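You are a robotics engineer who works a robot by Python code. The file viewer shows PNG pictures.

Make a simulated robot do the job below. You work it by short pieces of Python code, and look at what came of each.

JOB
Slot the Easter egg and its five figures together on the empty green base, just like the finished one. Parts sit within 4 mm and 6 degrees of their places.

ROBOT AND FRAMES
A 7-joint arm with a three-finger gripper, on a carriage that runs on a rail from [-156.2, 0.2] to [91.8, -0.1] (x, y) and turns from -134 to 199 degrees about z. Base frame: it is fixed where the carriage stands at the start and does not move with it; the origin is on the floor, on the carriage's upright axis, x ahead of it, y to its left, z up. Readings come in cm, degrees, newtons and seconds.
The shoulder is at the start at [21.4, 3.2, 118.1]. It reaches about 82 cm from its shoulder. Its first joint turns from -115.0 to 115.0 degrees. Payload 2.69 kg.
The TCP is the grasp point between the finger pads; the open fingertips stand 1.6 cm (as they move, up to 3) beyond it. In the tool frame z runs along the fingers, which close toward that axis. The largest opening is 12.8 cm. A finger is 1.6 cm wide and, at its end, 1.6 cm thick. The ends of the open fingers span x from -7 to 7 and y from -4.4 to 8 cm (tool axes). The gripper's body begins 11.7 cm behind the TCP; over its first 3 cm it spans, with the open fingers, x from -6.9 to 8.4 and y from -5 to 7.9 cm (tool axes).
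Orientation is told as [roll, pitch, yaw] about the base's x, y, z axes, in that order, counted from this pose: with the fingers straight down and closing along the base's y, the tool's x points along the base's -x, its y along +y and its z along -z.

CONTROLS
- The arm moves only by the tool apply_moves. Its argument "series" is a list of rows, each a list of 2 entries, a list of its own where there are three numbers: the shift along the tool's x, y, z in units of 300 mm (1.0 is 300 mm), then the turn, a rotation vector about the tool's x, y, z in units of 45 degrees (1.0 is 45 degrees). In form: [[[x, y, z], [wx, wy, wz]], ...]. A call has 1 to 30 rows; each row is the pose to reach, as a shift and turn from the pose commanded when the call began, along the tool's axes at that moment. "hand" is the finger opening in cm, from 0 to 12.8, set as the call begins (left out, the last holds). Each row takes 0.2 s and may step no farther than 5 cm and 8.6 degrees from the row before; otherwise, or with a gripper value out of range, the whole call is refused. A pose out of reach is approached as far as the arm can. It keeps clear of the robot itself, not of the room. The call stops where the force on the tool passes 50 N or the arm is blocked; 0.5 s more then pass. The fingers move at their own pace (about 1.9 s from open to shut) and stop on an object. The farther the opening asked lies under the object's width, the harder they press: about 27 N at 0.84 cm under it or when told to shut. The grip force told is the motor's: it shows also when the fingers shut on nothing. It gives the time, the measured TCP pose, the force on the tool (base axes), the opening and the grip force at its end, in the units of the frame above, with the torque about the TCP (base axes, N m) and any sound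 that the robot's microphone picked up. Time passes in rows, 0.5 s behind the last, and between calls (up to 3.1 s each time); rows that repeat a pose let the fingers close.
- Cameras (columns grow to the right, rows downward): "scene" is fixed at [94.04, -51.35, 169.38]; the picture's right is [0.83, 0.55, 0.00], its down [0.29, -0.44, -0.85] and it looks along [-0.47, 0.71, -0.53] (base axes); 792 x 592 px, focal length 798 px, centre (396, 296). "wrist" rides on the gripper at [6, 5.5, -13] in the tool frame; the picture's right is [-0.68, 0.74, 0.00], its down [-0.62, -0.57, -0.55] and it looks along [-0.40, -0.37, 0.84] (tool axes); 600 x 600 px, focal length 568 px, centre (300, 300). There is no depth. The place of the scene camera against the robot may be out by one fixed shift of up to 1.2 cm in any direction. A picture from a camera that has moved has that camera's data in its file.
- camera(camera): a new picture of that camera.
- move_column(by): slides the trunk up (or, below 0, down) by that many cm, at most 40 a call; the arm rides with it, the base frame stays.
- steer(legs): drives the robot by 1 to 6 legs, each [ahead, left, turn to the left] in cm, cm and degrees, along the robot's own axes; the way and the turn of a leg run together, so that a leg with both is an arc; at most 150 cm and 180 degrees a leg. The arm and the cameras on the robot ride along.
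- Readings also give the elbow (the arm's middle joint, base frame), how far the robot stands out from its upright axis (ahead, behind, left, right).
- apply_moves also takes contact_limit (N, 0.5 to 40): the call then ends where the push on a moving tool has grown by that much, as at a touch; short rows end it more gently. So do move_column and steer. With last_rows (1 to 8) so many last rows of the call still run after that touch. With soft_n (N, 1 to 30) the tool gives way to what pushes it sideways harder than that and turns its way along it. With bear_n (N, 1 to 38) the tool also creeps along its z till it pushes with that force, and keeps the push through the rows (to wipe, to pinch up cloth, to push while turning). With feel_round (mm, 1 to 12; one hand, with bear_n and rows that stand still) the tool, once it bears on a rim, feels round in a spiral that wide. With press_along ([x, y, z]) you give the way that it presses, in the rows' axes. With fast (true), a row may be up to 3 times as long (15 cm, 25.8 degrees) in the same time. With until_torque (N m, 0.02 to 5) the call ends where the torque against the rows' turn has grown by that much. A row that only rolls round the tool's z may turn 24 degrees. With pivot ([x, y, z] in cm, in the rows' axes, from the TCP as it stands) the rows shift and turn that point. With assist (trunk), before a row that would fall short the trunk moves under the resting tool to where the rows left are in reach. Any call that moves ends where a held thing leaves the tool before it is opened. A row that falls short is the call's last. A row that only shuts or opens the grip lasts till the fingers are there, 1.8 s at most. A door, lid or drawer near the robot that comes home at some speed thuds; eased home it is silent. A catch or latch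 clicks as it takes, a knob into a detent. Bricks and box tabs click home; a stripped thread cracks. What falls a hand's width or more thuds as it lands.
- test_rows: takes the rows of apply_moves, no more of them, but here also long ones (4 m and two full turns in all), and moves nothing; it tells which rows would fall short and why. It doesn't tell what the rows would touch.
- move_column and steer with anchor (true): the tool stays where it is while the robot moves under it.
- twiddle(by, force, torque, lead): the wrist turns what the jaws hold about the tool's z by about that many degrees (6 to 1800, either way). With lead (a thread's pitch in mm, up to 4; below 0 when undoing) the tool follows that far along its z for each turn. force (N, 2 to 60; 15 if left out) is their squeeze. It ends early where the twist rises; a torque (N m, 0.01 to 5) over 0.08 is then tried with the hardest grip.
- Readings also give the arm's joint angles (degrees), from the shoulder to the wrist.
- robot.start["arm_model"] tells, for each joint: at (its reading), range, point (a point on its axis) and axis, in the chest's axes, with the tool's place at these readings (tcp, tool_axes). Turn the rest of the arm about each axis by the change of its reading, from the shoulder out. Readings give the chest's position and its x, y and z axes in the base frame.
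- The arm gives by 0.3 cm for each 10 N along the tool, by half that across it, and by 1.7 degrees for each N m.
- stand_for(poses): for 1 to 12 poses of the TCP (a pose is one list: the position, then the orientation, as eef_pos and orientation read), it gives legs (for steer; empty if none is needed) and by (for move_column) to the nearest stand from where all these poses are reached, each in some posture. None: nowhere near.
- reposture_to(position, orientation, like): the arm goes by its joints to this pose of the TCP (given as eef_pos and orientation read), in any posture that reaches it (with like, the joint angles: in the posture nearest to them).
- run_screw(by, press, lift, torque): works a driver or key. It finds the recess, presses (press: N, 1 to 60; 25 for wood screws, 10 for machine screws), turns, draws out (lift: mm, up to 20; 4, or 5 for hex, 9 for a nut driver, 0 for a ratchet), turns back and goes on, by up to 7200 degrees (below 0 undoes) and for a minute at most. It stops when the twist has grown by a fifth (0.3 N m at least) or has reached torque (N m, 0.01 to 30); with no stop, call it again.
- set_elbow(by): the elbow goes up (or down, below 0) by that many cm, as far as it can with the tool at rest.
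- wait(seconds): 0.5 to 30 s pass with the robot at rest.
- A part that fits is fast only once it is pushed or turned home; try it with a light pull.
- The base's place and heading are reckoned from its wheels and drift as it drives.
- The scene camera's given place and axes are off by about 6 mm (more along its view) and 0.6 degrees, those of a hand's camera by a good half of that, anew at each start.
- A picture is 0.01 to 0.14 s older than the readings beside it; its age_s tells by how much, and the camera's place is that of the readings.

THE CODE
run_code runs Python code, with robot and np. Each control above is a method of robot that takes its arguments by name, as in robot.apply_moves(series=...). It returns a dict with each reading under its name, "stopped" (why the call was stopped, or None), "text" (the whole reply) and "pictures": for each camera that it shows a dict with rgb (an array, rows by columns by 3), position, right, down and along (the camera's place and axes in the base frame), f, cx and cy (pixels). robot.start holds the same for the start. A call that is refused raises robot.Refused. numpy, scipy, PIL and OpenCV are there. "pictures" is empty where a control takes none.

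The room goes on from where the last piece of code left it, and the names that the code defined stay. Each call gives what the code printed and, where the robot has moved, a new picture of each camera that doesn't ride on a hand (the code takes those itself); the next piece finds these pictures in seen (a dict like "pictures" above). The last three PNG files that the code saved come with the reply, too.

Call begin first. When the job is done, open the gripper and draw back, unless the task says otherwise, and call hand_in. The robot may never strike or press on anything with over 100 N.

Request:
begin()

```text
The code runs in /workdir/runs/start0.
t: 0.0
eef_pos: [54.21, 15.14, 112.54]
orientation: [0.0, 0.0, -0.1]
contact_force: [0.1, -0.4, 0.0]
moment: [-0.01, 0.02, 0.02]
grip_width: 12.8
gripper_force: 0.0
joint angles: [-11.7, -8.4, 17.6, 95.6, -22.4, 78.9, -2.3]
elbow: [32.89, 7.26, 146.39]
trunk travel left (down, up): [-81.8, 17.2]
robot x, y, heading: [-0.02, -0.23, -0.2]
stands out: [112.8, 177.2, 26.0, 21.8]
chest position: [-0.11, 0.06, 120.21]
chest axes: [[1.0, 0.0, 0.0], [0.0, 1.0, 0.0], [0.0, 0.0, 1.0]]
at 0 s; pictures: scene
```

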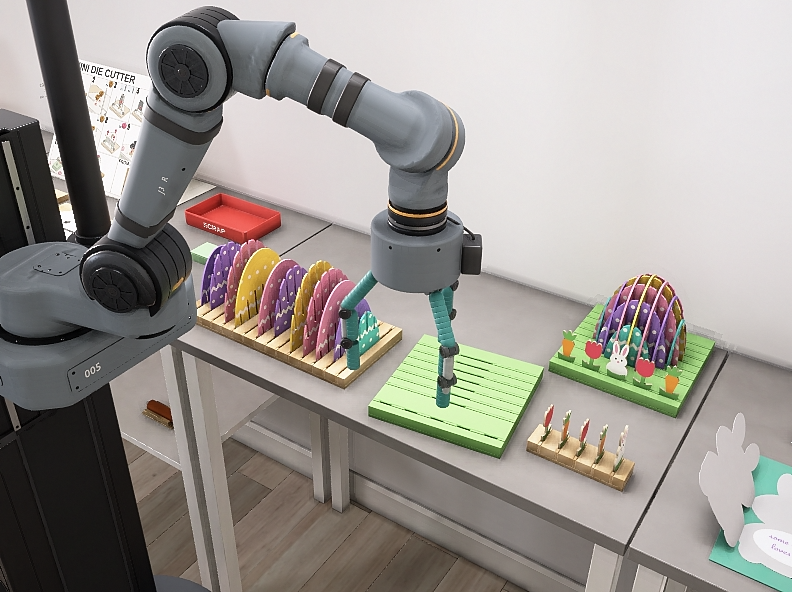

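```python
import numpy as np, json
from PIL import Image
s=robot.start
for k,v in s.items():
    if k not in('pictures',): print(k, v)
print(s['pictures'].keys())
r=robot.camera(camera='wrist')
print(r['text'])
p=r['pictures']['wrist']
print({k:v for k,v in p.items() if k!='rgb'})
Image.fromarray(p['rgb']).save('w0.png')
im=Image.fromarray(s['pictures']['scene']['rgb'])
im.crop((520,250,740,510)).resize((880,1040),Image.LANCZOS).save('s1.png')
im.crop((180,220,560,470)).resize((1330,875),Image.LANCZOS).save('s2.png')
```

```text
stopped None
text t: 0.0
eef_pos: [54.21, 15.14, 112.54]
orientation: [0.0, 0.0, -0.1]
contact_force: [0.1, -0.4, 0.0]
moment: [-0.01, 0.02, 0.02]
grip_width: 12.8
gripper_force: 0.0
joint angles: [-11.7, -8.4, 17.6, 95.6, -22.4, 78.9, -2.3]
elbow: [32.89, 7.26, 146.39]
trunk travel left (down, up): [-81.8, 17.2]
robot x, y, heading: [-0.02, -0.23, -0.2]
stands out: [112.8, 177.2, 26.0, 21.8]
chest position: [-0.11, 0.06, 120.21]
chest axes: [[1.0, 0.0, 0.0], [0.0, 1.0, 0.0], [0.0, 0.0, 1.0]]
t 0.0
eef_pos [54.21, 15.14, 112.54]
orientation [0.0, 0.0, -0.1]
contact_force [0.1, -0.4, 0.0]
moment [-0.01, 0.02, 0.02]
grip_width 12.8
gripper_force 0.0
joint angles [-11.7, -8.4, 17.6, 95.6, -22.4, 78.9, -2.3]
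elbow [32.89, 7.26, 146.39]
trunk travel left (down, up) [-81.8, 17.2]
robot x, y, heading [-0.02, -0.23, -0.2]
stands out [112.8, 177.2, 26.0, 21.8]
chest position [-0.11, 0.06, 120.21]
chest axes [[1.0, 0.0, 0.0], [0.0, 1.0, 0.0], [0.0, 0.0, 1.0]]
arm_model {'at': [-11.74, -8.36, 17.57, 95.62, -22.39, 78.95, -2.3], 'range': [[-112.0, 112.0], [-135.0, 135.0], [-18.0, 155.0], [2.0, 147.0], [-164.0, 164.0], [-164.0, 164.0], [-172.0, 172.0]], 'point': [[6.0, 0.0, -10.0], [21.37, 3.2, -2.0], [21.37, 3.2, 0.0], [32.66, 7.33, 26.32], [40.4, 10.16, 26.61], [54.08, 15.16, 20.37], [54.08, 15.16, 13.37]], 'axis': [[0.0, 0.0, -1.0], [0.0, 0.0, -1.0], [-0.3437, 0.9391, 0.0], [-0.3437, 0.9391, 0.0], [0.8632, 0.3159, -0.3939], [0.0346, 0.8653, -0.5001], [0.0, 0.0, -1.0]], 'slides': [False, False, False, False, False, False, False], 'tcp': [54.08, 15.17, -7.63], 'tool_axes': [[-1.0, -0.0002, 0.0], [-0.0002, 1.0, 0.0], [0.0, 0.0, -1.0]]}
dict_keys(['scene', 'wrist'])
taken
{'position': array([ 47.99,  20.74, 125.39]), 'right': array([6.767e-01, 7.363e-01, 7.000e-04]), 'down': array([ 0.6156, -0.5662,  0.5481]), 'along': array([ 0.4039, -0.3704, -0.8364]), 'f': 567.6, 'cx': 300.0, 'cy': 300.0, 'age_s': 0.022}
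at 0 s; pictures: w0.png, s1.png, s2.png
```

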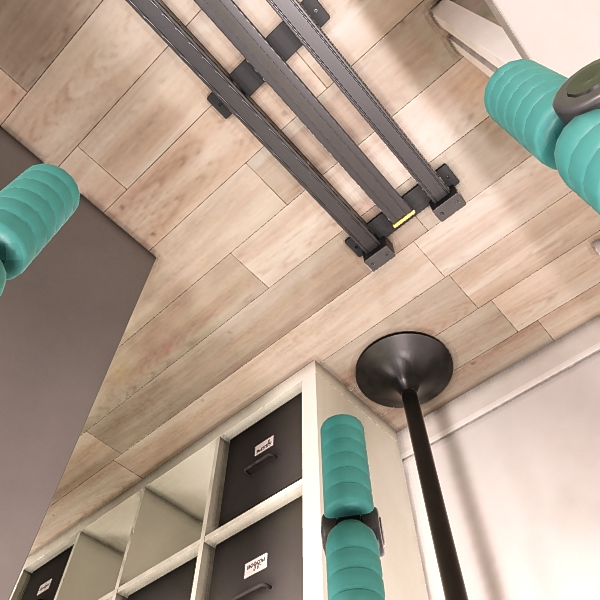

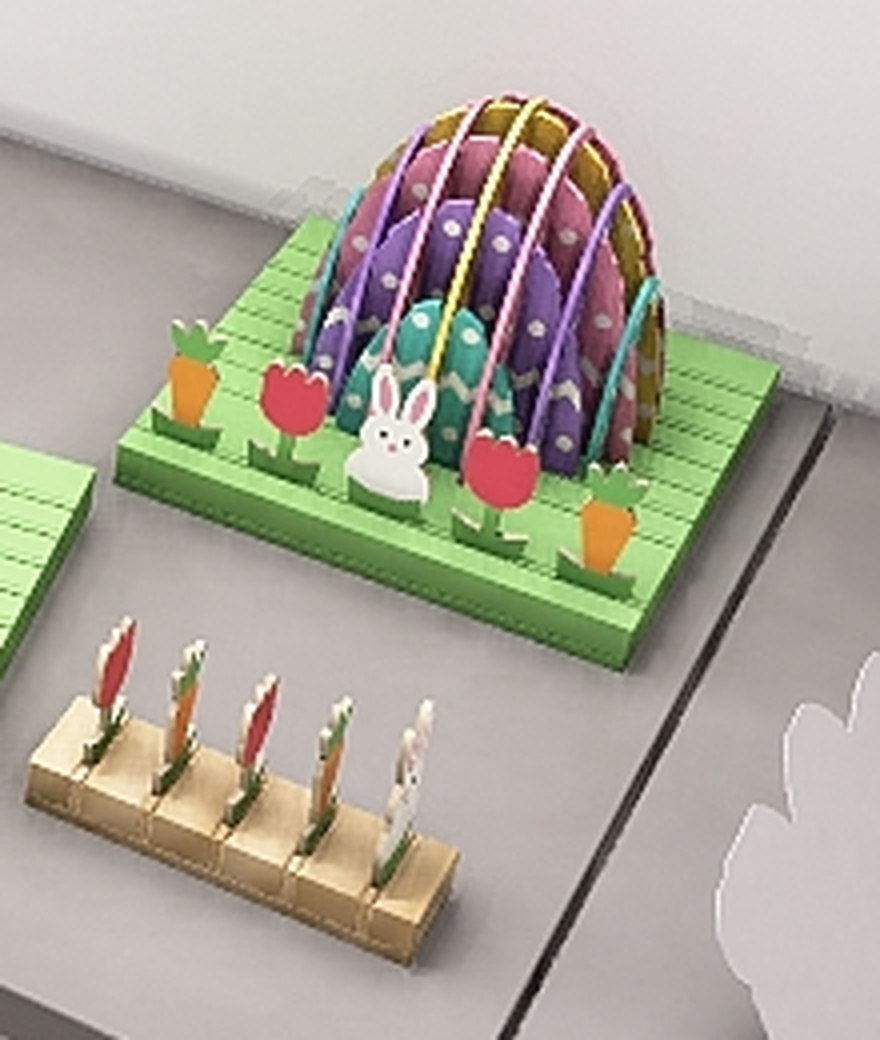

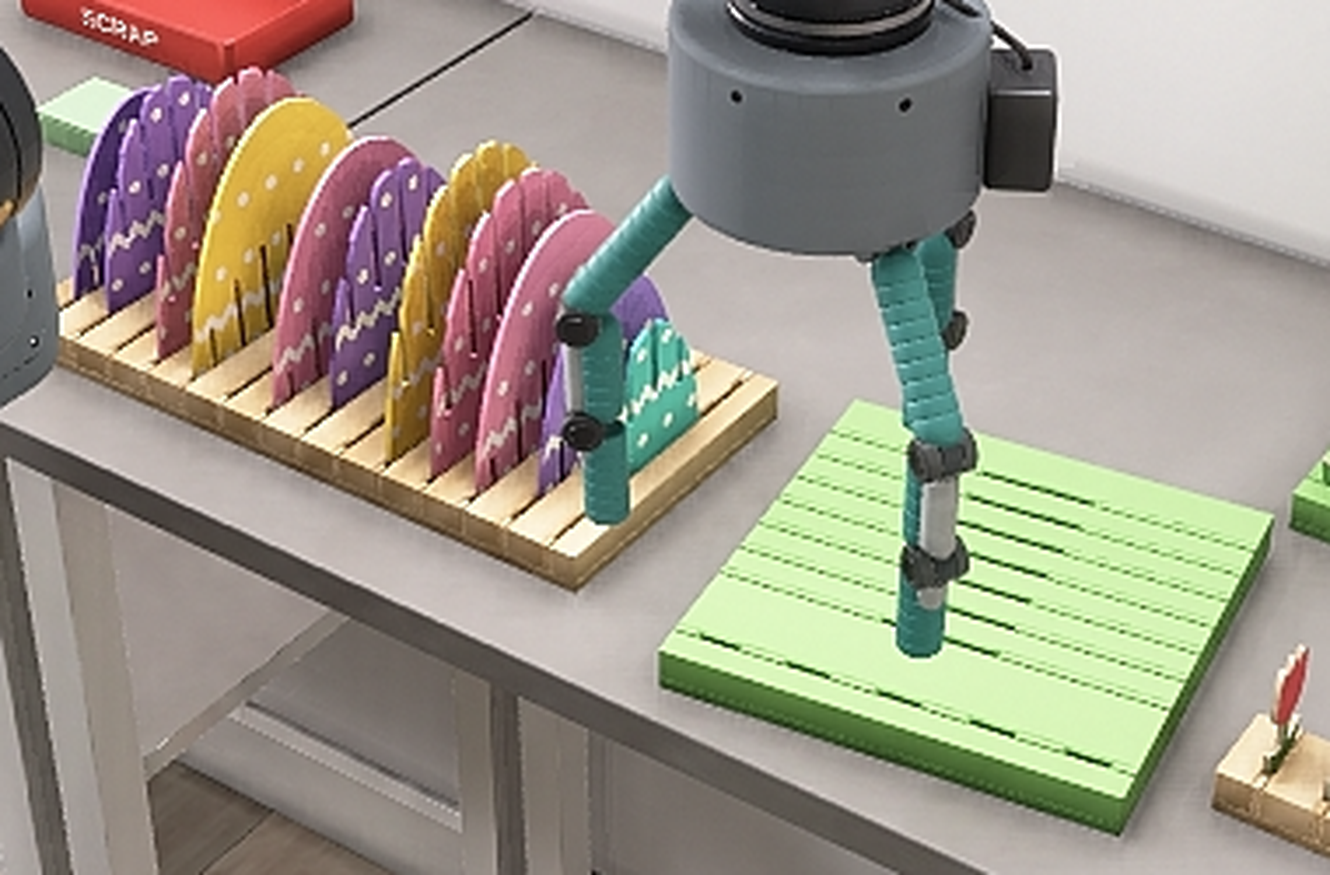

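```python
import numpy as np, cv2, pickle, time
from PIL import Image, ImageDraw
from scipy.spatial.transform import Rotation as Rot
np.set_printoptions(precision=3,suppress=True,linewidth=160)
R0=np.diag([-1.,1,-1])
def rpy2R(o): return Rot.from_euler('xyz',o,degrees=True).as_matrix()@R0
def R2rpy(R): return Rot.from_matrix(R@R0).as_euler('xyz',degrees=True)
ST={'last':robot.start}
def upd(r):
    if 'eef_pos' in r: ST['last']=r
    return r
def pose():
    r=ST['last']; return np.array(r['eef_pos'],float), rpy2R(r['orientation'])
def brief(r=None):
    r=r or ST['last']
    print('t',r['t'],'pos',r['eef_pos'],'ori',r['orientation'],'F',r['contact_force'],'M',r['moment'],'w',r['grip_width'],'gf',r['gripper_force'],'stop',r['stopped'])
def rows_to(p,R,p0=None,Rs=None,step=4.0,astep=7.5):
    if p0 is None: p0,Rs=pose()
    d=Rs.T@(np.array(p,float)-p0); w=Rot.from_matrix(Rs.T@R).as_rotvec(degrees=True)
    n=max(1,int(np.ceil(np.linalg.norm(d)/step)),int(np.ceil(np.linalg.norm(w)/astep)))
    return [[(d*k/n/30).tolist(),(w*k/n/45).tolist()] for k in range(1,n+1)]
def goto(p,o=None,R=None,step=4.0,astep=7.5,verbose=True,**kw):
    if R is None: R=rpy2R(o) if o is not None else pose()[1]
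    for it in range(10):
        rows=rows_to(p,R,step=step,astep=astep)
        r=upd(robot.apply_moves(series=rows[:30],**kw))
        if len(rows)<=30 or r['stopped']: break
    if verbose: brief(r)
    return r
SH={}
def shot(name,save=True):
    r=robot.camera(camera='wrist'); p=dict(r['pictures']['wrist'])
    p['tcp'],p['R']=pose(); p['w']=ST['last']['grip_width']
    SH[name]=p
    if save: Image.fromarray(p['rgb']).save(name+'.png')
    return p
def ray(p,u,v):
    d=p['along']+p['right']*(u-p['cx'])/p['f']+p['down']*(v-p['cy'])/p['f']
    return np.array(p['position'],float),d/np.linalg.norm(d)
def hitz(p,u,v,z):
    o,d=ray(p,u,v); return o+d*(z-o[2])/d[2]
def proj(p,X):
    X=np.asarray(X,float)-p['position']; z=X@p['along']
    return np.stack([p['cx']+p['f']*(X@p['right'])/z,p['cy']+p['f']*(X@p['down'])/z],-1)
def tri(obs):
    A=np.zeros((3,3));b=np.zeros(3)
    for p,u,v in obs:
        o,d=ray(p,u,v);M=np.eye(3)-np.outer(d,d);A+=M;b+=M@o
    X=np.linalg.solve(A,b)
    return X,[np.round(proj(p,X)-[u,v],1).tolist() for p,u,v in obs]
sc=robot.start['pictures']['scene']; SH['sc0']=sc
for z in (75,85,95):
    print(z,[hitz(sc,u,v,z)[:2].round(1) for u,v in [(369,405),(501,448),(543,367),(424,334),(343,380),(402,330),(728,352),(627,555)]])
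r=goto([48,25,120],[0,0,60]); print(r['text'])
r=goto([45,25,120],[0,0,132]); print(r['text'])
shot('a1')
```

```text
75 [array([27.9, 39.8]), array([53.2, 43. ]), array([49.6, 67.8]), array([24.4, 64.6]), array([19.5, 43.1]), array([19.8, 63.3]), array([78.3, 92.7]), array([78.9, 32.9])]
85 [array([34.9, 30.2]), array([57.5, 33. ]), array([54.3, 55.2]), array([31.7, 52.3]), array([27.4, 33.1]), array([27.6, 51.2]), array([80. , 77.5]), array([80.5, 24. ])]
95 [array([41.9, 20.5]), array([61.8, 23. ]), array([59. , 42.6]), array([39.1, 40. ]), array([35.3, 23.1]), array([35.5, 39. ]), array([81.7, 62.2]), array([82.1, 15.1])]
t 2.3 pos [47.9, 25.12, 119.98] ori [-0.1, 0.0, 60.2] F [0.9, 0.7, 0.2] M [-0.01, 0.0, 0.04] w 12.8 gf 0.0 stop None
t: 2.3
eef_pos: [47.9, 25.12, 119.98]
orientation: [-0.1, 0.0, 60.2]
contact_force: [0.9, 0.7, 0.2]
moment: [-0.01, 0.0, 0.04]
grip_width: 12.8
gripper_force: 0.0
joint angles: [-15.7, -22.3, 14.0, 82.5, -31.2, 100.6, -53.3]
elbow: [29.3, 10.98, 147.17]
joints allow a turn about the tool's z of: [240.0, -120.0]
trunk travel left (down, up): [-81.8, 17.2]
robot x, y, heading: [-0.02, -0.23, -0.2]
stands out: [112.8, 177.2, 32.2, 21.9]
chest position: [-0.11, 0.07, 120.21]
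chest axes: [[1.0, 0.0, 0.0], [0.0, 1.0, -0.0001], [0.0, 0.0001, 1.0]]
t 4.7 pos [44.95, 24.99, 119.93] ori [-0.3, -0.2, 132.1] F [0.4, 0.1, -0.4] M [-0.02, -0.03, 0.01] w 12.8 gf 0.1 stop None
t: 4.7
eef_pos: [44.95, 24.99, 119.93]
orientation: [-0.3, -0.2, 132.1]
contact_force: [0.4, 0.1, -0.4]
moment: [-0.02, -0.03, 0.01]
grip_width: 12.8
gripper_force: 0.1
joint angles: [-8.3, -35.5, 11.0, 87.0, -29.9, 98.3, -118.3]
elbow: [27.62, 8.53, 147.49]
joints allow a turn about the tool's z of: [310.0, -50.0]
trunk travel left (down, up): [-81.8, 17.2]
robot x, y, heading: [-0.02, -0.23, -0.2]
stands out: [112.8, 177.2, 33.6, 21.9]
chest position: [-0.12, 0.05, 120.21]
chest axes: [[1.0, 0.0, 0.0001], [0.0, 1.0, 0.0001], [-0.0001, -0.0001, 1.0]]
at 5 s; pictures: scene, a1.png
```

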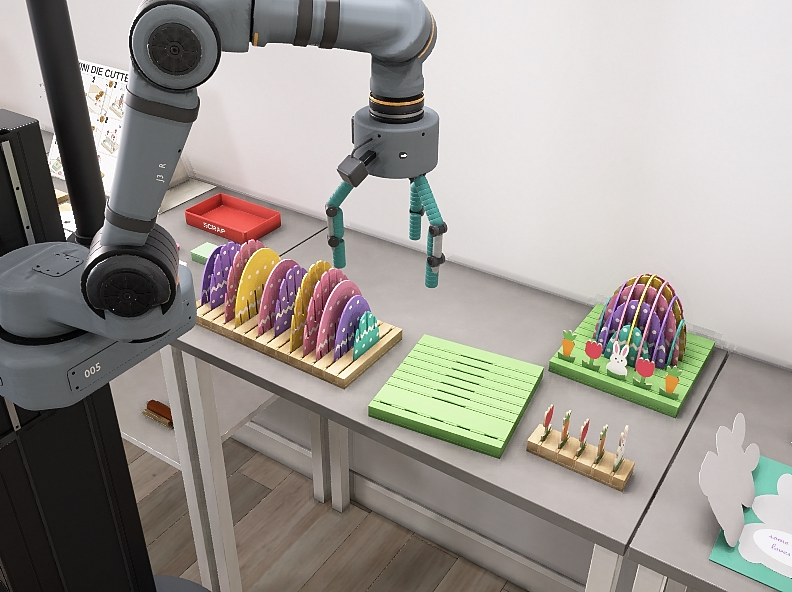

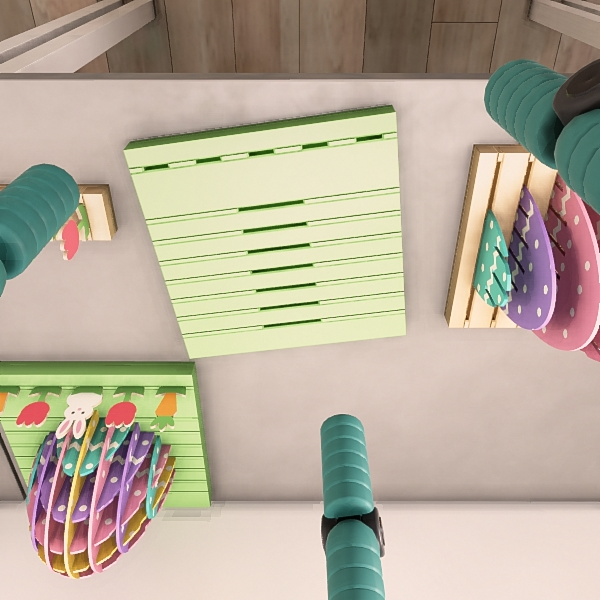

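```python
a=SH['a1']
for s_,w_ in [((369,405),(396,112)),((501,448),(124,150)),((543,367),(191,357)),((424,334),(405,334)),((343,380),(476,153)),((402,330),(449,327)),((549,362),(194,373))]:
    print(tri([(sc,*s_),(a,*w_)]))
def zoom(p,box,k=3,name='z.png',rot=False):
    im=Image.fromarray(p['rgb']).crop(box).resize((int((box[2]-box[0])*k),int((box[3]-box[1])*k)),Image.BICUBIC)
    if rot: im=im.rotate(180)
    im.save(name); return im
zoom(seen['scene'],(180,220,420,400),5,'s2.png')
```

```text
(array([36.82 , 28.787, 86.939]), [[4.7, -0.4], [7.9, -6.1]])
(array([58.842, 31.368, 87.429]), [[4.3, -2.3], [5.2, -7.4]])
(array([55.835, 52.244, 88.15 ]), [[3.0, -2.9], [3.0, -6.5]])
(array([34.431, 49.416, 88.208]), [[4.6, -2.2], [6.0, -7.4]])
(array([29.508, 32.189, 86.488]), [[6.4, 0.1], [11.8, -7.3]])
(array([29.882, 49.34 , 87.282]), [[4.9, -1.7], [7.0, -6.9]])
(array([55.88 , 54.669, 87.732]), [[2.9, -3.1], [2.9, -6.5]])
at 5 s; pictures: s2.png
```

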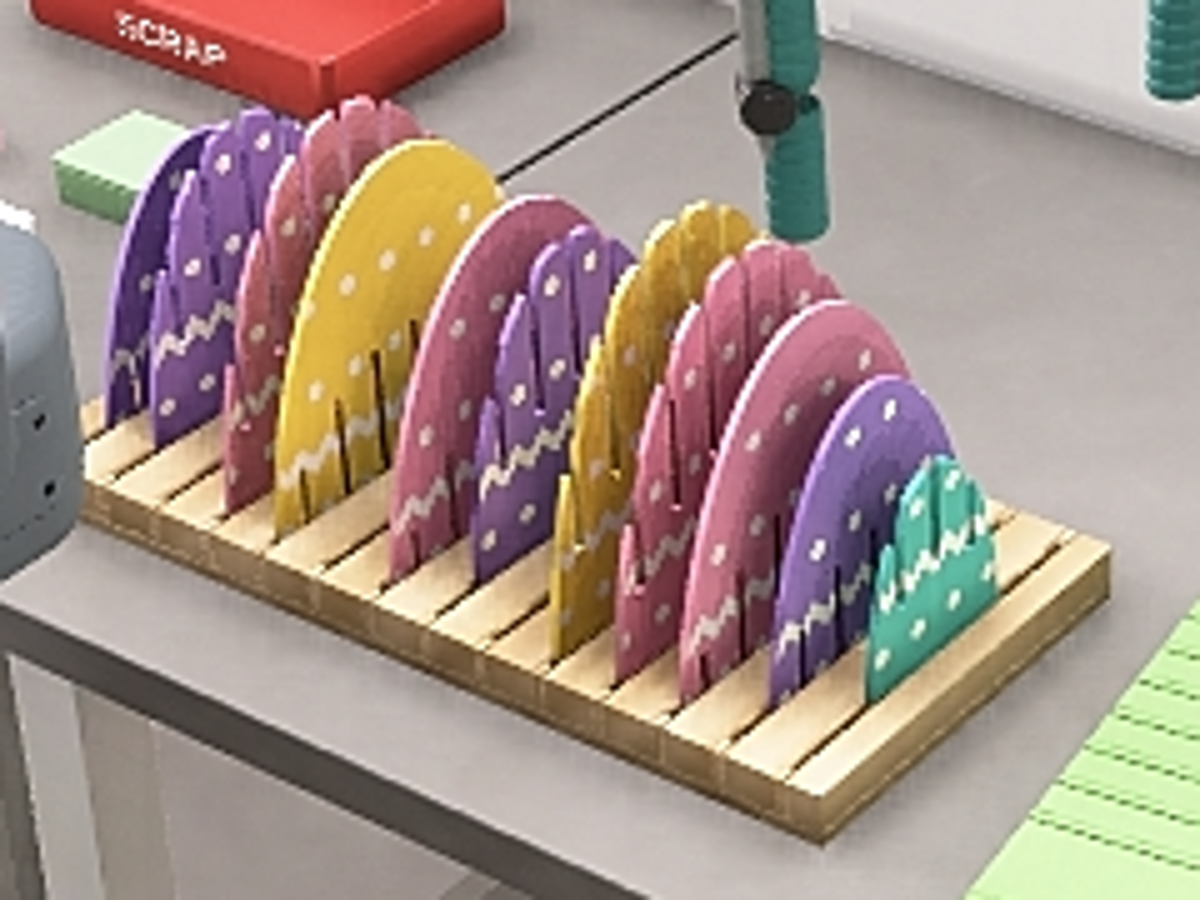

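```python
r=goto([24,33,112],[0,0,132]); shot('a2')
r=goto([13,33,112],[0,0,132]); shot('a3')
r=goto([2,33,112],[0,0,132]); shot('a4'); print(r['text'])
```

```text
t 6.4 pos [23.96, 32.72, 112.08] ori [0.2, 0.3, 131.7] F [-0.4, -0.1, -0.3] M [0.01, -0.01, 0.0] w 12.8 gf 0.0 stop None
t 7.6 pos [12.99, 33.06, 111.74] ori [0.2, -0.4, 132.2] F [0.1, 0.0, 0.5] M [-0.02, 0.04, 0.0] w 12.8 gf 0.0 stop None
t 8.9 pos [2.0, 33.19, 112.11] ori [0.1, 0.2, 131.9] F [-0.1, 0.2, -0.3] M [-0.04, 0.04, -0.02] w 12.8 gf 0.2 stop None
t: 8.9
eef_pos: [2.0, 33.19, 112.11]
orientation: [0.1, 0.2, 131.9]
contact_force: [-0.1, 0.2, -0.3]
moment: [-0.04, 0.04, -0.02]
grip_width: 12.8
gripper_force: 0.2
joint angles: [-54.4, -68.4, -2.1, 122.6, -19.4, 70.3, -28.4]
elbow: [13.8, 14.74, 148.82]
joints allow a turn about the tool's z of: [230.0, -140.0]
trunk travel left (down, up): [-81.8, 17.2]
robot x, y, heading: [-0.02, -0.23, -0.2]
stands out: [112.8, 177.2, 41.9, 21.9]
chest position: [0.04, -0.01, 120.17]
chest axes: [[1.0, -0.0001, -0.0004], [0.0001, 1.0, 0.0], [0.0004, 0.0, 1.0]]
at 9 s; pictures: scene, a2.png, a3.png, a4.png
```

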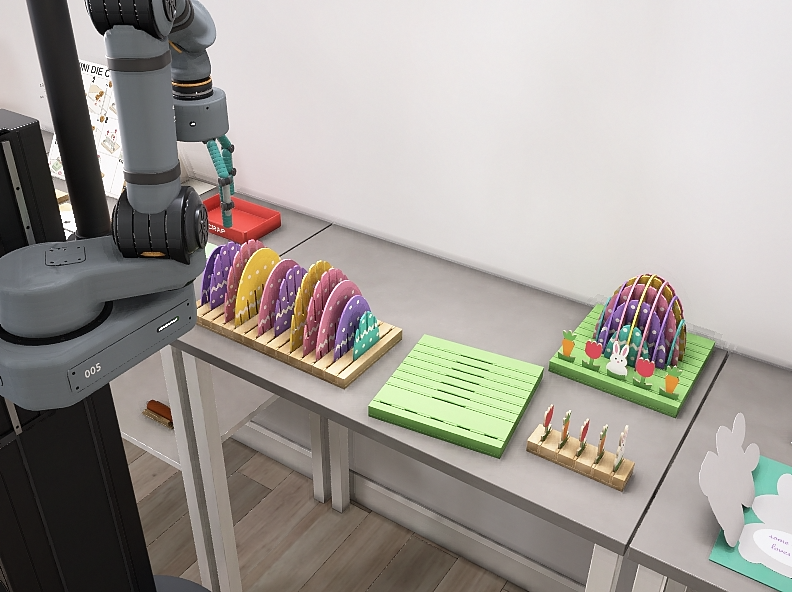

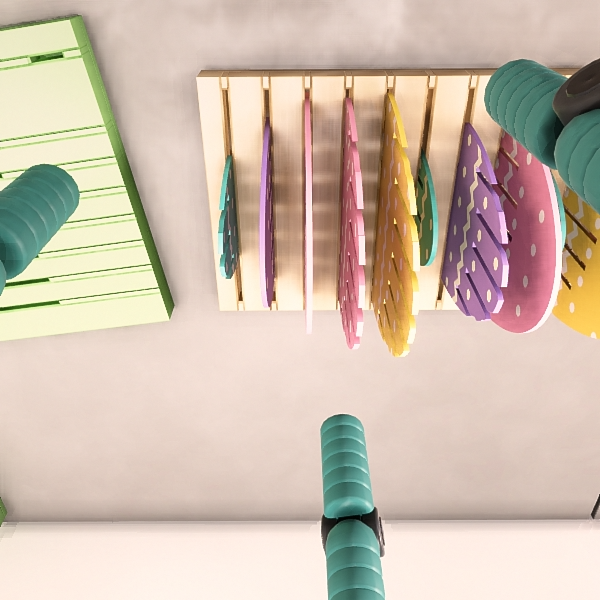

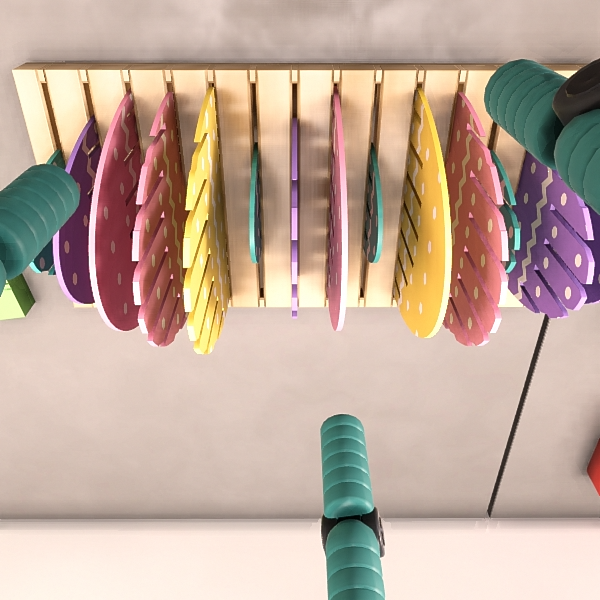

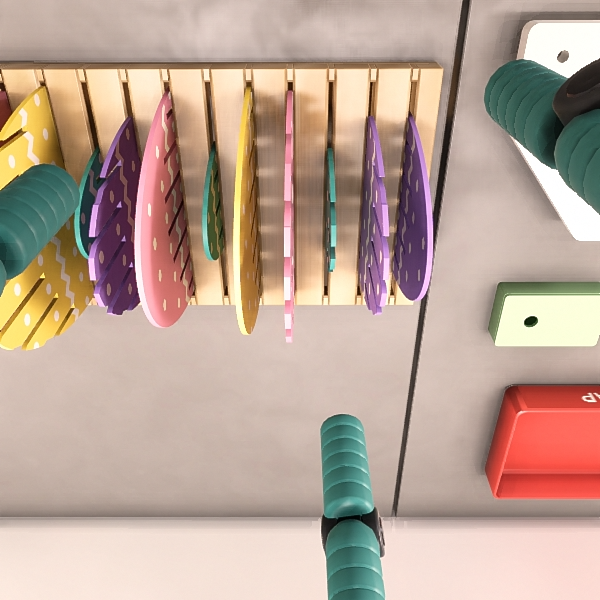

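```python
r=goto([25,33,112],[0,0,132])
r=goto([46,38,104],[0,0,138]); shot('b1')
r=goto([66,42,108],[0,0,132]); shot('b2')
r=goto([67,56,109],[0,0,132]); shot('b3'); print(r['text'])
```

```text
t 10.6 pos [25.15, 32.76, 111.83] ori [-0.2, -0.1, 132.0] F [-1.0, -0.1, 0.6] M [0.03, -0.04, 0.0] w 12.8 gf 0.1 stop None
t 12.3 pos [45.8, 38.35, 104.34] ori [0.3, 0.2, 138.1] F [-0.3, 0.6, -0.6] M [0.0, -0.09, 0.03] w 12.8 gf 0.1 stop None
t 13.7 pos [58.59, 40.33, 106.51] ori [-0.5, -0.2, 134.2] F [0.6, -0.5, -0.1] M [-0.01, 0.01, -0.01] w 12.8 gf 0.1 stop None
t 14.5 pos [58.6, 40.42, 106.38] ori [-0.4, -0.2, 134.2] F [-0.2, 0.3, -0.1] M [0.01, 0.02, 0.03] w 12.8 gf 0.1 stop None
t: 14.5
eef_pos: [58.6, 40.42, 106.38]
orientation: [-0.4, -0.2, 134.2]
contact_force: [-0.2, 0.3, -0.1]
moment: [0.01, 0.02, 0.03]
grip_width: 12.8
gripper_force: 0.1
joint angles: [-41.0, 4.5, 66.8, 16.3, -40.2, 119.1, -138.1]
elbow: [40.16, 26.71, 128.14]
out of reach, approached as far as the arm can: row 1 (row 1: the arm is stretched; short by 3.5 cm and 0.0 degrees)
joints allow a turn about the tool's z of: [310.0, -40.0]
trunk travel left (down, up): [-81.8, 17.2]
robot x, y, heading: [-0.02, -0.23, -0.2]
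stands out: [112.8, 177.2, 49.1, 21.9]
chest position: [0.05, -0.02, 120.05]
chest axes: [[1.0, 0.0, -0.0003], [0.0, 1.0, 0.0002], [0.0003, -0.0002, 1.0]]
at 14 s; pictures: scene, b1.png, b2.png, b3.png
```

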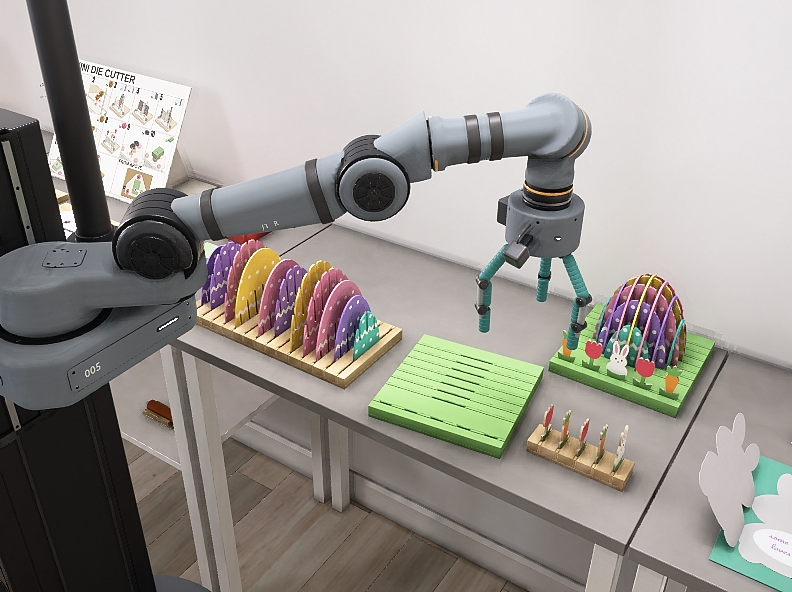

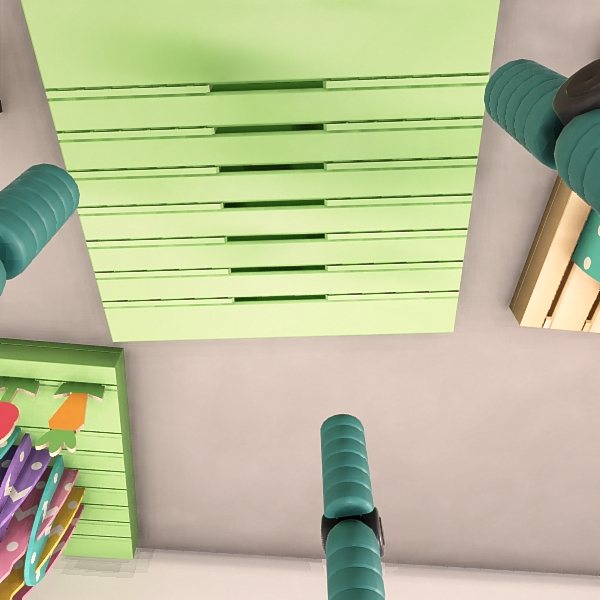

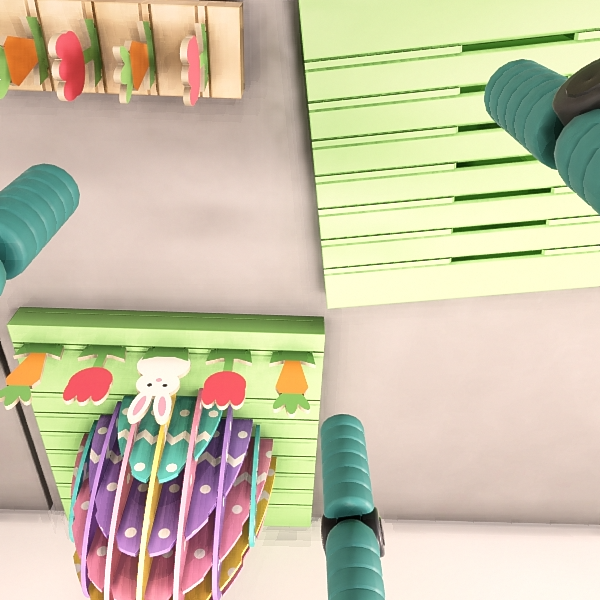

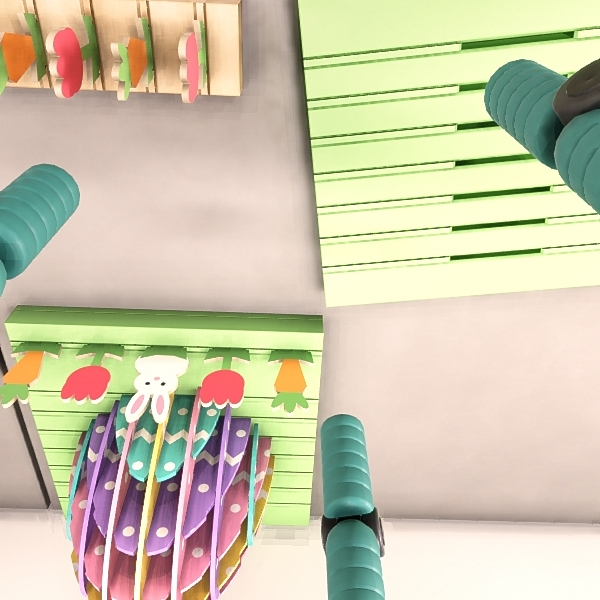

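```python
r=goto([35,33,113],[0,0,132])
r=upd(robot.steer(legs=[[20,0,0]])); print(r['text'])
print(robot.stand_for(poses=[[-3,41,95,0,0,90],[-3,41,115,0,0,90],[-3,41,95,0,0,-90],[72,35,92,0,0,90],[45,50,115,0,0,6],[45,50,93,0,0,6]]))
```

```text
t 16.5 pos [35.09, 32.82, 113.37] ori [-0.2, 0.2, 131.8] F [0.8, -0.2, 0.0] M [-0.03, 0.02, -0.01] w 12.8 gf 0.1 stop None
t: 18.5
eef_pos: [55.34, 33.14, 113.3]
orientation: [0.3, 0.0, 131.8]
contact_force: [1.0, -0.8, 0.0]
moment: [0.05, 0.02, 0.0]
grip_width: 12.8
gripper_force: 0.0
joint angles: [-96.6, 67.0, 18.7, 91.8, -23.8, 82.5, -126.0]
elbow: [35.26, 21.55, 146.12]
trunk travel left (down, up): [-81.8, 17.2]
robot x, y, heading: [20.16, -0.34, 0.0]
stands out: [92.7, 197.3, 41.9, 21.9]
chest position: [20.1, 0.02, 120.23]
chest axes: [[1.0, -0.0002, -0.0007], [0.0002, 1.0, 0.0], [0.0007, 0.0, 1.0]]
{'stopped': None, 'text': 'legs: [[7.61, -0.03, 0.0]]\nby: 10.0', 'legs': [[7.61, -0.03, 0.0]], 'by': 10.0, 'pictures': {}}
at 18 s; pictures: scene
```

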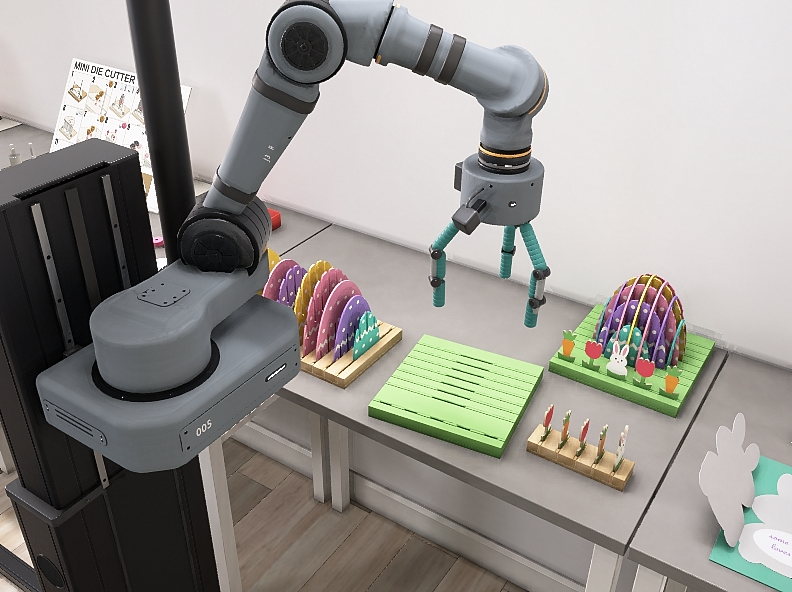

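```python
def test(ps):
    p0,Rs=pose(); rows=[]
    for q in ps:
        R=rpy2R(q[3:]); rows.append([(Rs.T@(np.array(q[:3])-p0)/30).tolist(),(Rot.from_matrix(Rs.T@R).as_rotvec(degrees=True)/45).tolist()])
    r=robot.test_rows(series=rows); print(ps[-1],'->',r['text'])
test([[20,41,113,0,0,90],[-3,41,113,0,0,90],[-3,41,95,0,0,90]])
test([[55,35,113,0,0,90],[72,35,102,0,0,90],[72,35,92,0,0,90]])
test([[45,40,113,0,0,90],[45,50,113,0,0,6],[45,50,93,0,0,6]])
test([[67,45,110,0,0,132]])
test([[67,52,110,0,0,132]])
```

```text
[-3, 41, 95, 0, 0, 90] -> every row is in reach
[72, 35, 92, 0, 0, 90] -> every row is in reach
[45, 50, 93, 0, 0, 6] -> every row is in reach
[67, 45, 110, 0, 0, 132] -> every row is in reach
[67, 52, 110, 0, 0, 132] -> would fall short: row 1 (row 1: the arm is stretched; short by 1.1 cm and 0.0 degrees; the last pose is in reach with the trunk moved by 15.0 cm; with assist the robot looks for a place from which the rows are in reach)
at 18 s; pictures: scene
```

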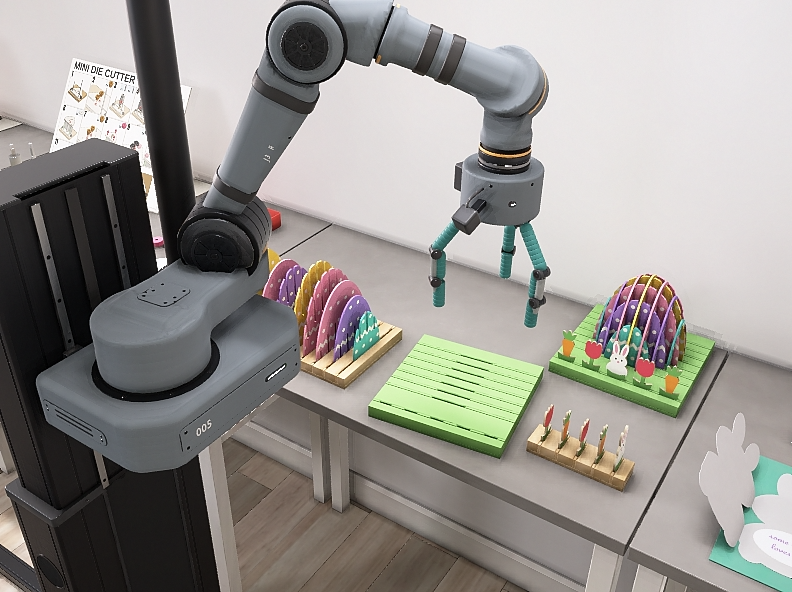

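```python
def sync():
    ST['cmd']=pose()
def wait(s=0.5,verbose=False):
    r=upd(robot.wait(seconds=s))
    if verbose: brief(r)
    return r
r=wait(1,True); sync()
def goto(p,o=None,R=None,step=4.0,astep=7.5,verbose=True,hold=2,**kw):
    if R is None: R=rpy2R(o) if o is not None else ST['cmd'][1]
    p=np.array(p,float)
    for it in range(10):
        p0,Rs=ST['cmd']
        rows=rows_to(p,R,p0,Rs,step=step,astep=astep)
        full=len(rows)+hold<=30
        rows=rows+[rows[-1]]*hold if full else rows[:30-hold]
        r=upd(robot.apply_moves(series=rows,**kw))
        bad=r['stopped'] or 'out of reach' in r['text']
        if bad:
            if verbose or not r['stopped']: print('!!',r['stopped'],[l for l in r['text'].split('\n') if 'reach' in l])
            sync(); break
        ST['cmd']=(p0+Rs@np.array(rows[-1][0])*30, Rs@Rot.from_rotvec(np.array(rows[-1][1])*45,degrees=True).as_matrix())
        if full: break
    if verbose: brief(r)
    return r
r=goto([67,49,108],[0,0,132]); shot('m1'); wait(1,True)
r=goto([66,36,100],[0,0,132]); 
r=goto([68,34,104],[0,0,222]); shot('f1'); wait(1,True)
r=goto([64,34,104],[0,0,42]); shot('f2'); wait(1,True); print(r['text'])
```

```text
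t 19.5 pos [55.31, 33.15, 113.33] ori [0.3, 0.0, 131.8] F [0.5, 0.4, 0.8] M [0.02, 0.02, 0.0] w 12.8 gf 0.0 stop None
t 21.6 pos [66.7, 48.79, 107.94] ori [-0.1, 0.0, 131.9] F [0.5, 0.1, -0.1] M [0.03, -0.04, 0.0] w 12.8 gf 0.1 stop None
t 22.6 pos [66.72, 48.8, 107.91] ori [-0.1, 0.0, 131.9] F [-0.1, 0.1, -0.1] M [-0.01, 0.03, -0.02] w 12.8 gf 0.2 stop None
t 24.3 pos [65.84, 35.62, 99.97] ori [-0.1, 0.0, 131.9] F [-0.1, 0.9, -0.2] M [0.01, 0.01, 0.01] w 12.8 gf 0.2 stop None
!! None ['out of reach, approached as far as the arm can: row 11 (row 11: joint 7 at its end (1 is at the shoulder); short by 0.6 cm and 8.0 degrees)']
t 27.3 pos [67.46, 34.26, 103.29] ori [0.0, 0.2, -153.3] F [0.0, 0.0, 0.1] M [-0.03, 0.01, 0.02] w 12.8 gf 0.0 stop None
t 28.3 pos [67.5, 34.22, 103.24] ori [-0.1, 0.2, -153.4] F [0.3, -0.4, 0.2] M [0.0, 0.0, -0.02] w 12.8 gf 0.2 stop None
t 33.2 pos [63.91, 33.97, 103.93] ori [0.0, -0.2, 41.7] F [-0.4, 0.0, -0.5] M [0.01, 0.01, 0.03] w 12.8 gf 0.3 stop None
t 34.2 pos [63.92, 33.97, 103.93] ori [0.0, -0.2, 41.8] F [-0.5, 0.1, -0.4] M [-0.01, 0.02, 0.02] w 12.8 gf 0.0 stop None
t: 33.2
eef_pos: [63.91, 33.97, 103.93]
orientation: [0.0, -0.2, 41.7]
contact_force: [-0.4, 0.0, -0.5]
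mean force: [-0.07, -0.17, -0.06]
moment: [0.01, 0.01, 0.03]
grip_width: 12.8
gripper_force: 0.3
joint angles: [9.3, -67.9, 38.7, 80.8, -19.6, 71.0, -2.7]
elbow: [52.4, 15.14, 140.48]
joints allow a turn about the tool's z of: [180.0, -160.0]
trunk travel left (down, up): [-81.8, 17.2]
robot x, y, heading: [20.21, -0.34, 0.0]
stands out: [92.7, 197.3, 41.2, 21.9]
chest position: [20.04, -0.1, 120.27]
chest axes: [[1.0, -0.0001, 0.0], [0.0001, 1.0, 0.0], [0.0, 0.0, 1.0]]
at 34 s; pictures: scene, m1.png, f1.png, f2.png
```

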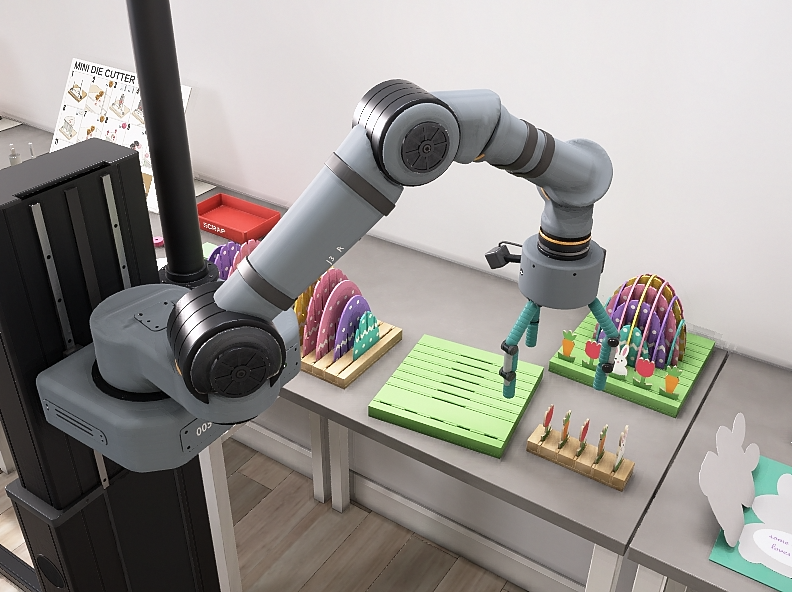

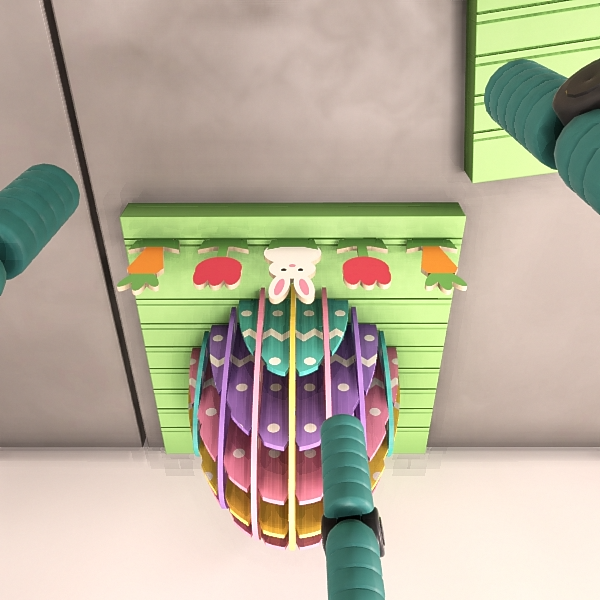

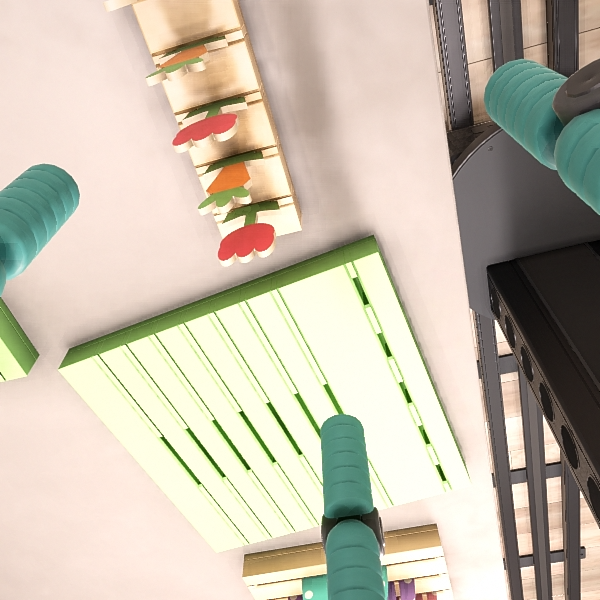

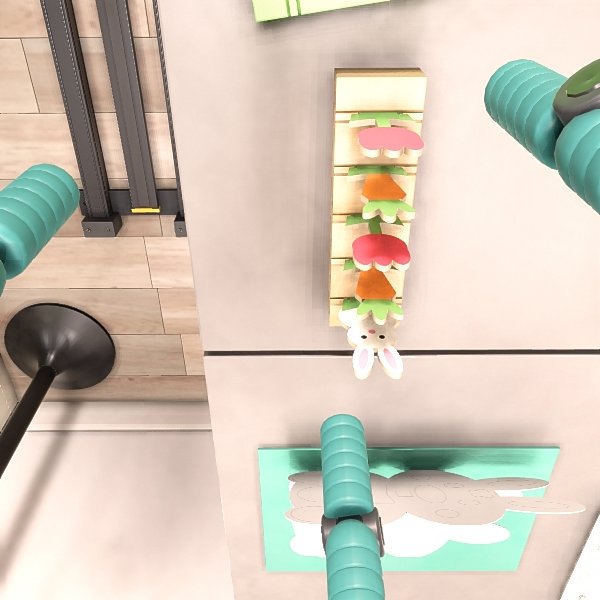

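```python
def go(p,yaw,**kw): return goto(p,[0,0,yaw],**kw)
cal=[]
for i,(p,yaw) in enumerate([([44,40,104],48),([46,42,95],48),([46,44,103],3),([46,47,103],-42),([46,46,95],-42),([46,42,100],93),([47,36,103],138),([47,38,94],138),([47,31,94],138),([48,39,102],180)]):
    if p[2]<100 : go([p[0],p[1],104],yaw,verbose=False)
    r=go(p,yaw,hold=4); shot(f'c{i}',save=False); cal.append(f'c{i}')
    if p[2]<100 : go([p[0],p[1],104],yaw,verbose=False)
def montage(names,fn,cols=3,k=1.0):
    ims=[cv2.resize(SH[n]['rgb'],None,fx=k,fy=k,interpolation=cv2.INTER_AREA) if isinstance(n,str) else n for n in names]
    while len(ims)%cols: ims.append(np.zeros_like(ims[0]))
    Image.fromarray(np.vstack([np.hstack(ims[i:i+cols]) for i in range(0,len(ims),cols)])).save(fn)
montage(cal[:6],'mo1.png'); montage(cal[6:],'mo2.png',cols=2)
```

```text
t 36.4 pos [43.84, 39.76, 103.98] ori [0.1, 0.0, 47.8] F [0.3, -0.1, 0.2] M [-0.01, 0.02, 0.03] w 12.8 gf 0.1 stop None
t 39.1 pos [45.7, 41.83, 95.11] ori [0.1, 0.0, 47.8] F [-0.4, -1.0, 0.1] M [-0.03, -0.04, 0.05] w 12.8 gf 0.1 stop None
t 42.6 pos [45.99, 43.88, 103.02] ori [-0.2, 0.1, 3.0] F [0.5, -0.3, -0.1] M [0.01, 0.0, -0.02] w 12.8 gf 0.1 stop None
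t 44.9 pos [45.93, 46.96, 103.06] ori [-0.3, 0.1, -42.0] F [0.0, 1.5, 0.1] M [0.02, 0.01, -0.05] w 12.8 gf 0.1 stop None
t 47.5 pos [45.67, 45.8, 95.21] ori [-0.1, 0.1, -42.1] F [0.1, 0.2, 0.6] M [0.01, 0.0, 0.03] w 12.8 gf 0.1 stop None
t 53.5 pos [45.88, 41.95, 100.06] ori [0.2, 0.0, 93.0] F [0.3, 0.6, -0.4] M [0.0, 0.02, 0.02] w 12.8 gf 0.1 stop None
t 55.6 pos [46.81, 35.97, 103.01] ori [0.1, -0.2, 137.8] F [0.2, -0.7, -0.5] M [0.01, 0.01, 0.01] w 12.8 gf 0.0 stop None
t 58.1 pos [47.1, 37.95, 94.03] ori [0.1, -0.3, 137.7] F [-0.1, -0.8, 0.1] M [0.02, -0.01, 0.02] w 12.8 gf 0.0 stop None
t 61.6 pos [46.96, 30.86, 93.97] ori [0.1, -0.3, 137.7] F [0.7, 0.0, -0.4] M [0.02, 0.0, -0.01] w 12.8 gf 0.0 stop None
t 64.9 pos [47.73, 39.0, 101.94] ori [0.1, 0.0, -179.9] F [0.5, 0.0, 0.1] M [0.04, 0.0, -0.01] w 12.8 gf 0.1 stop None
at 65 s; pictures: scene, mo1.png, mo2.png
```

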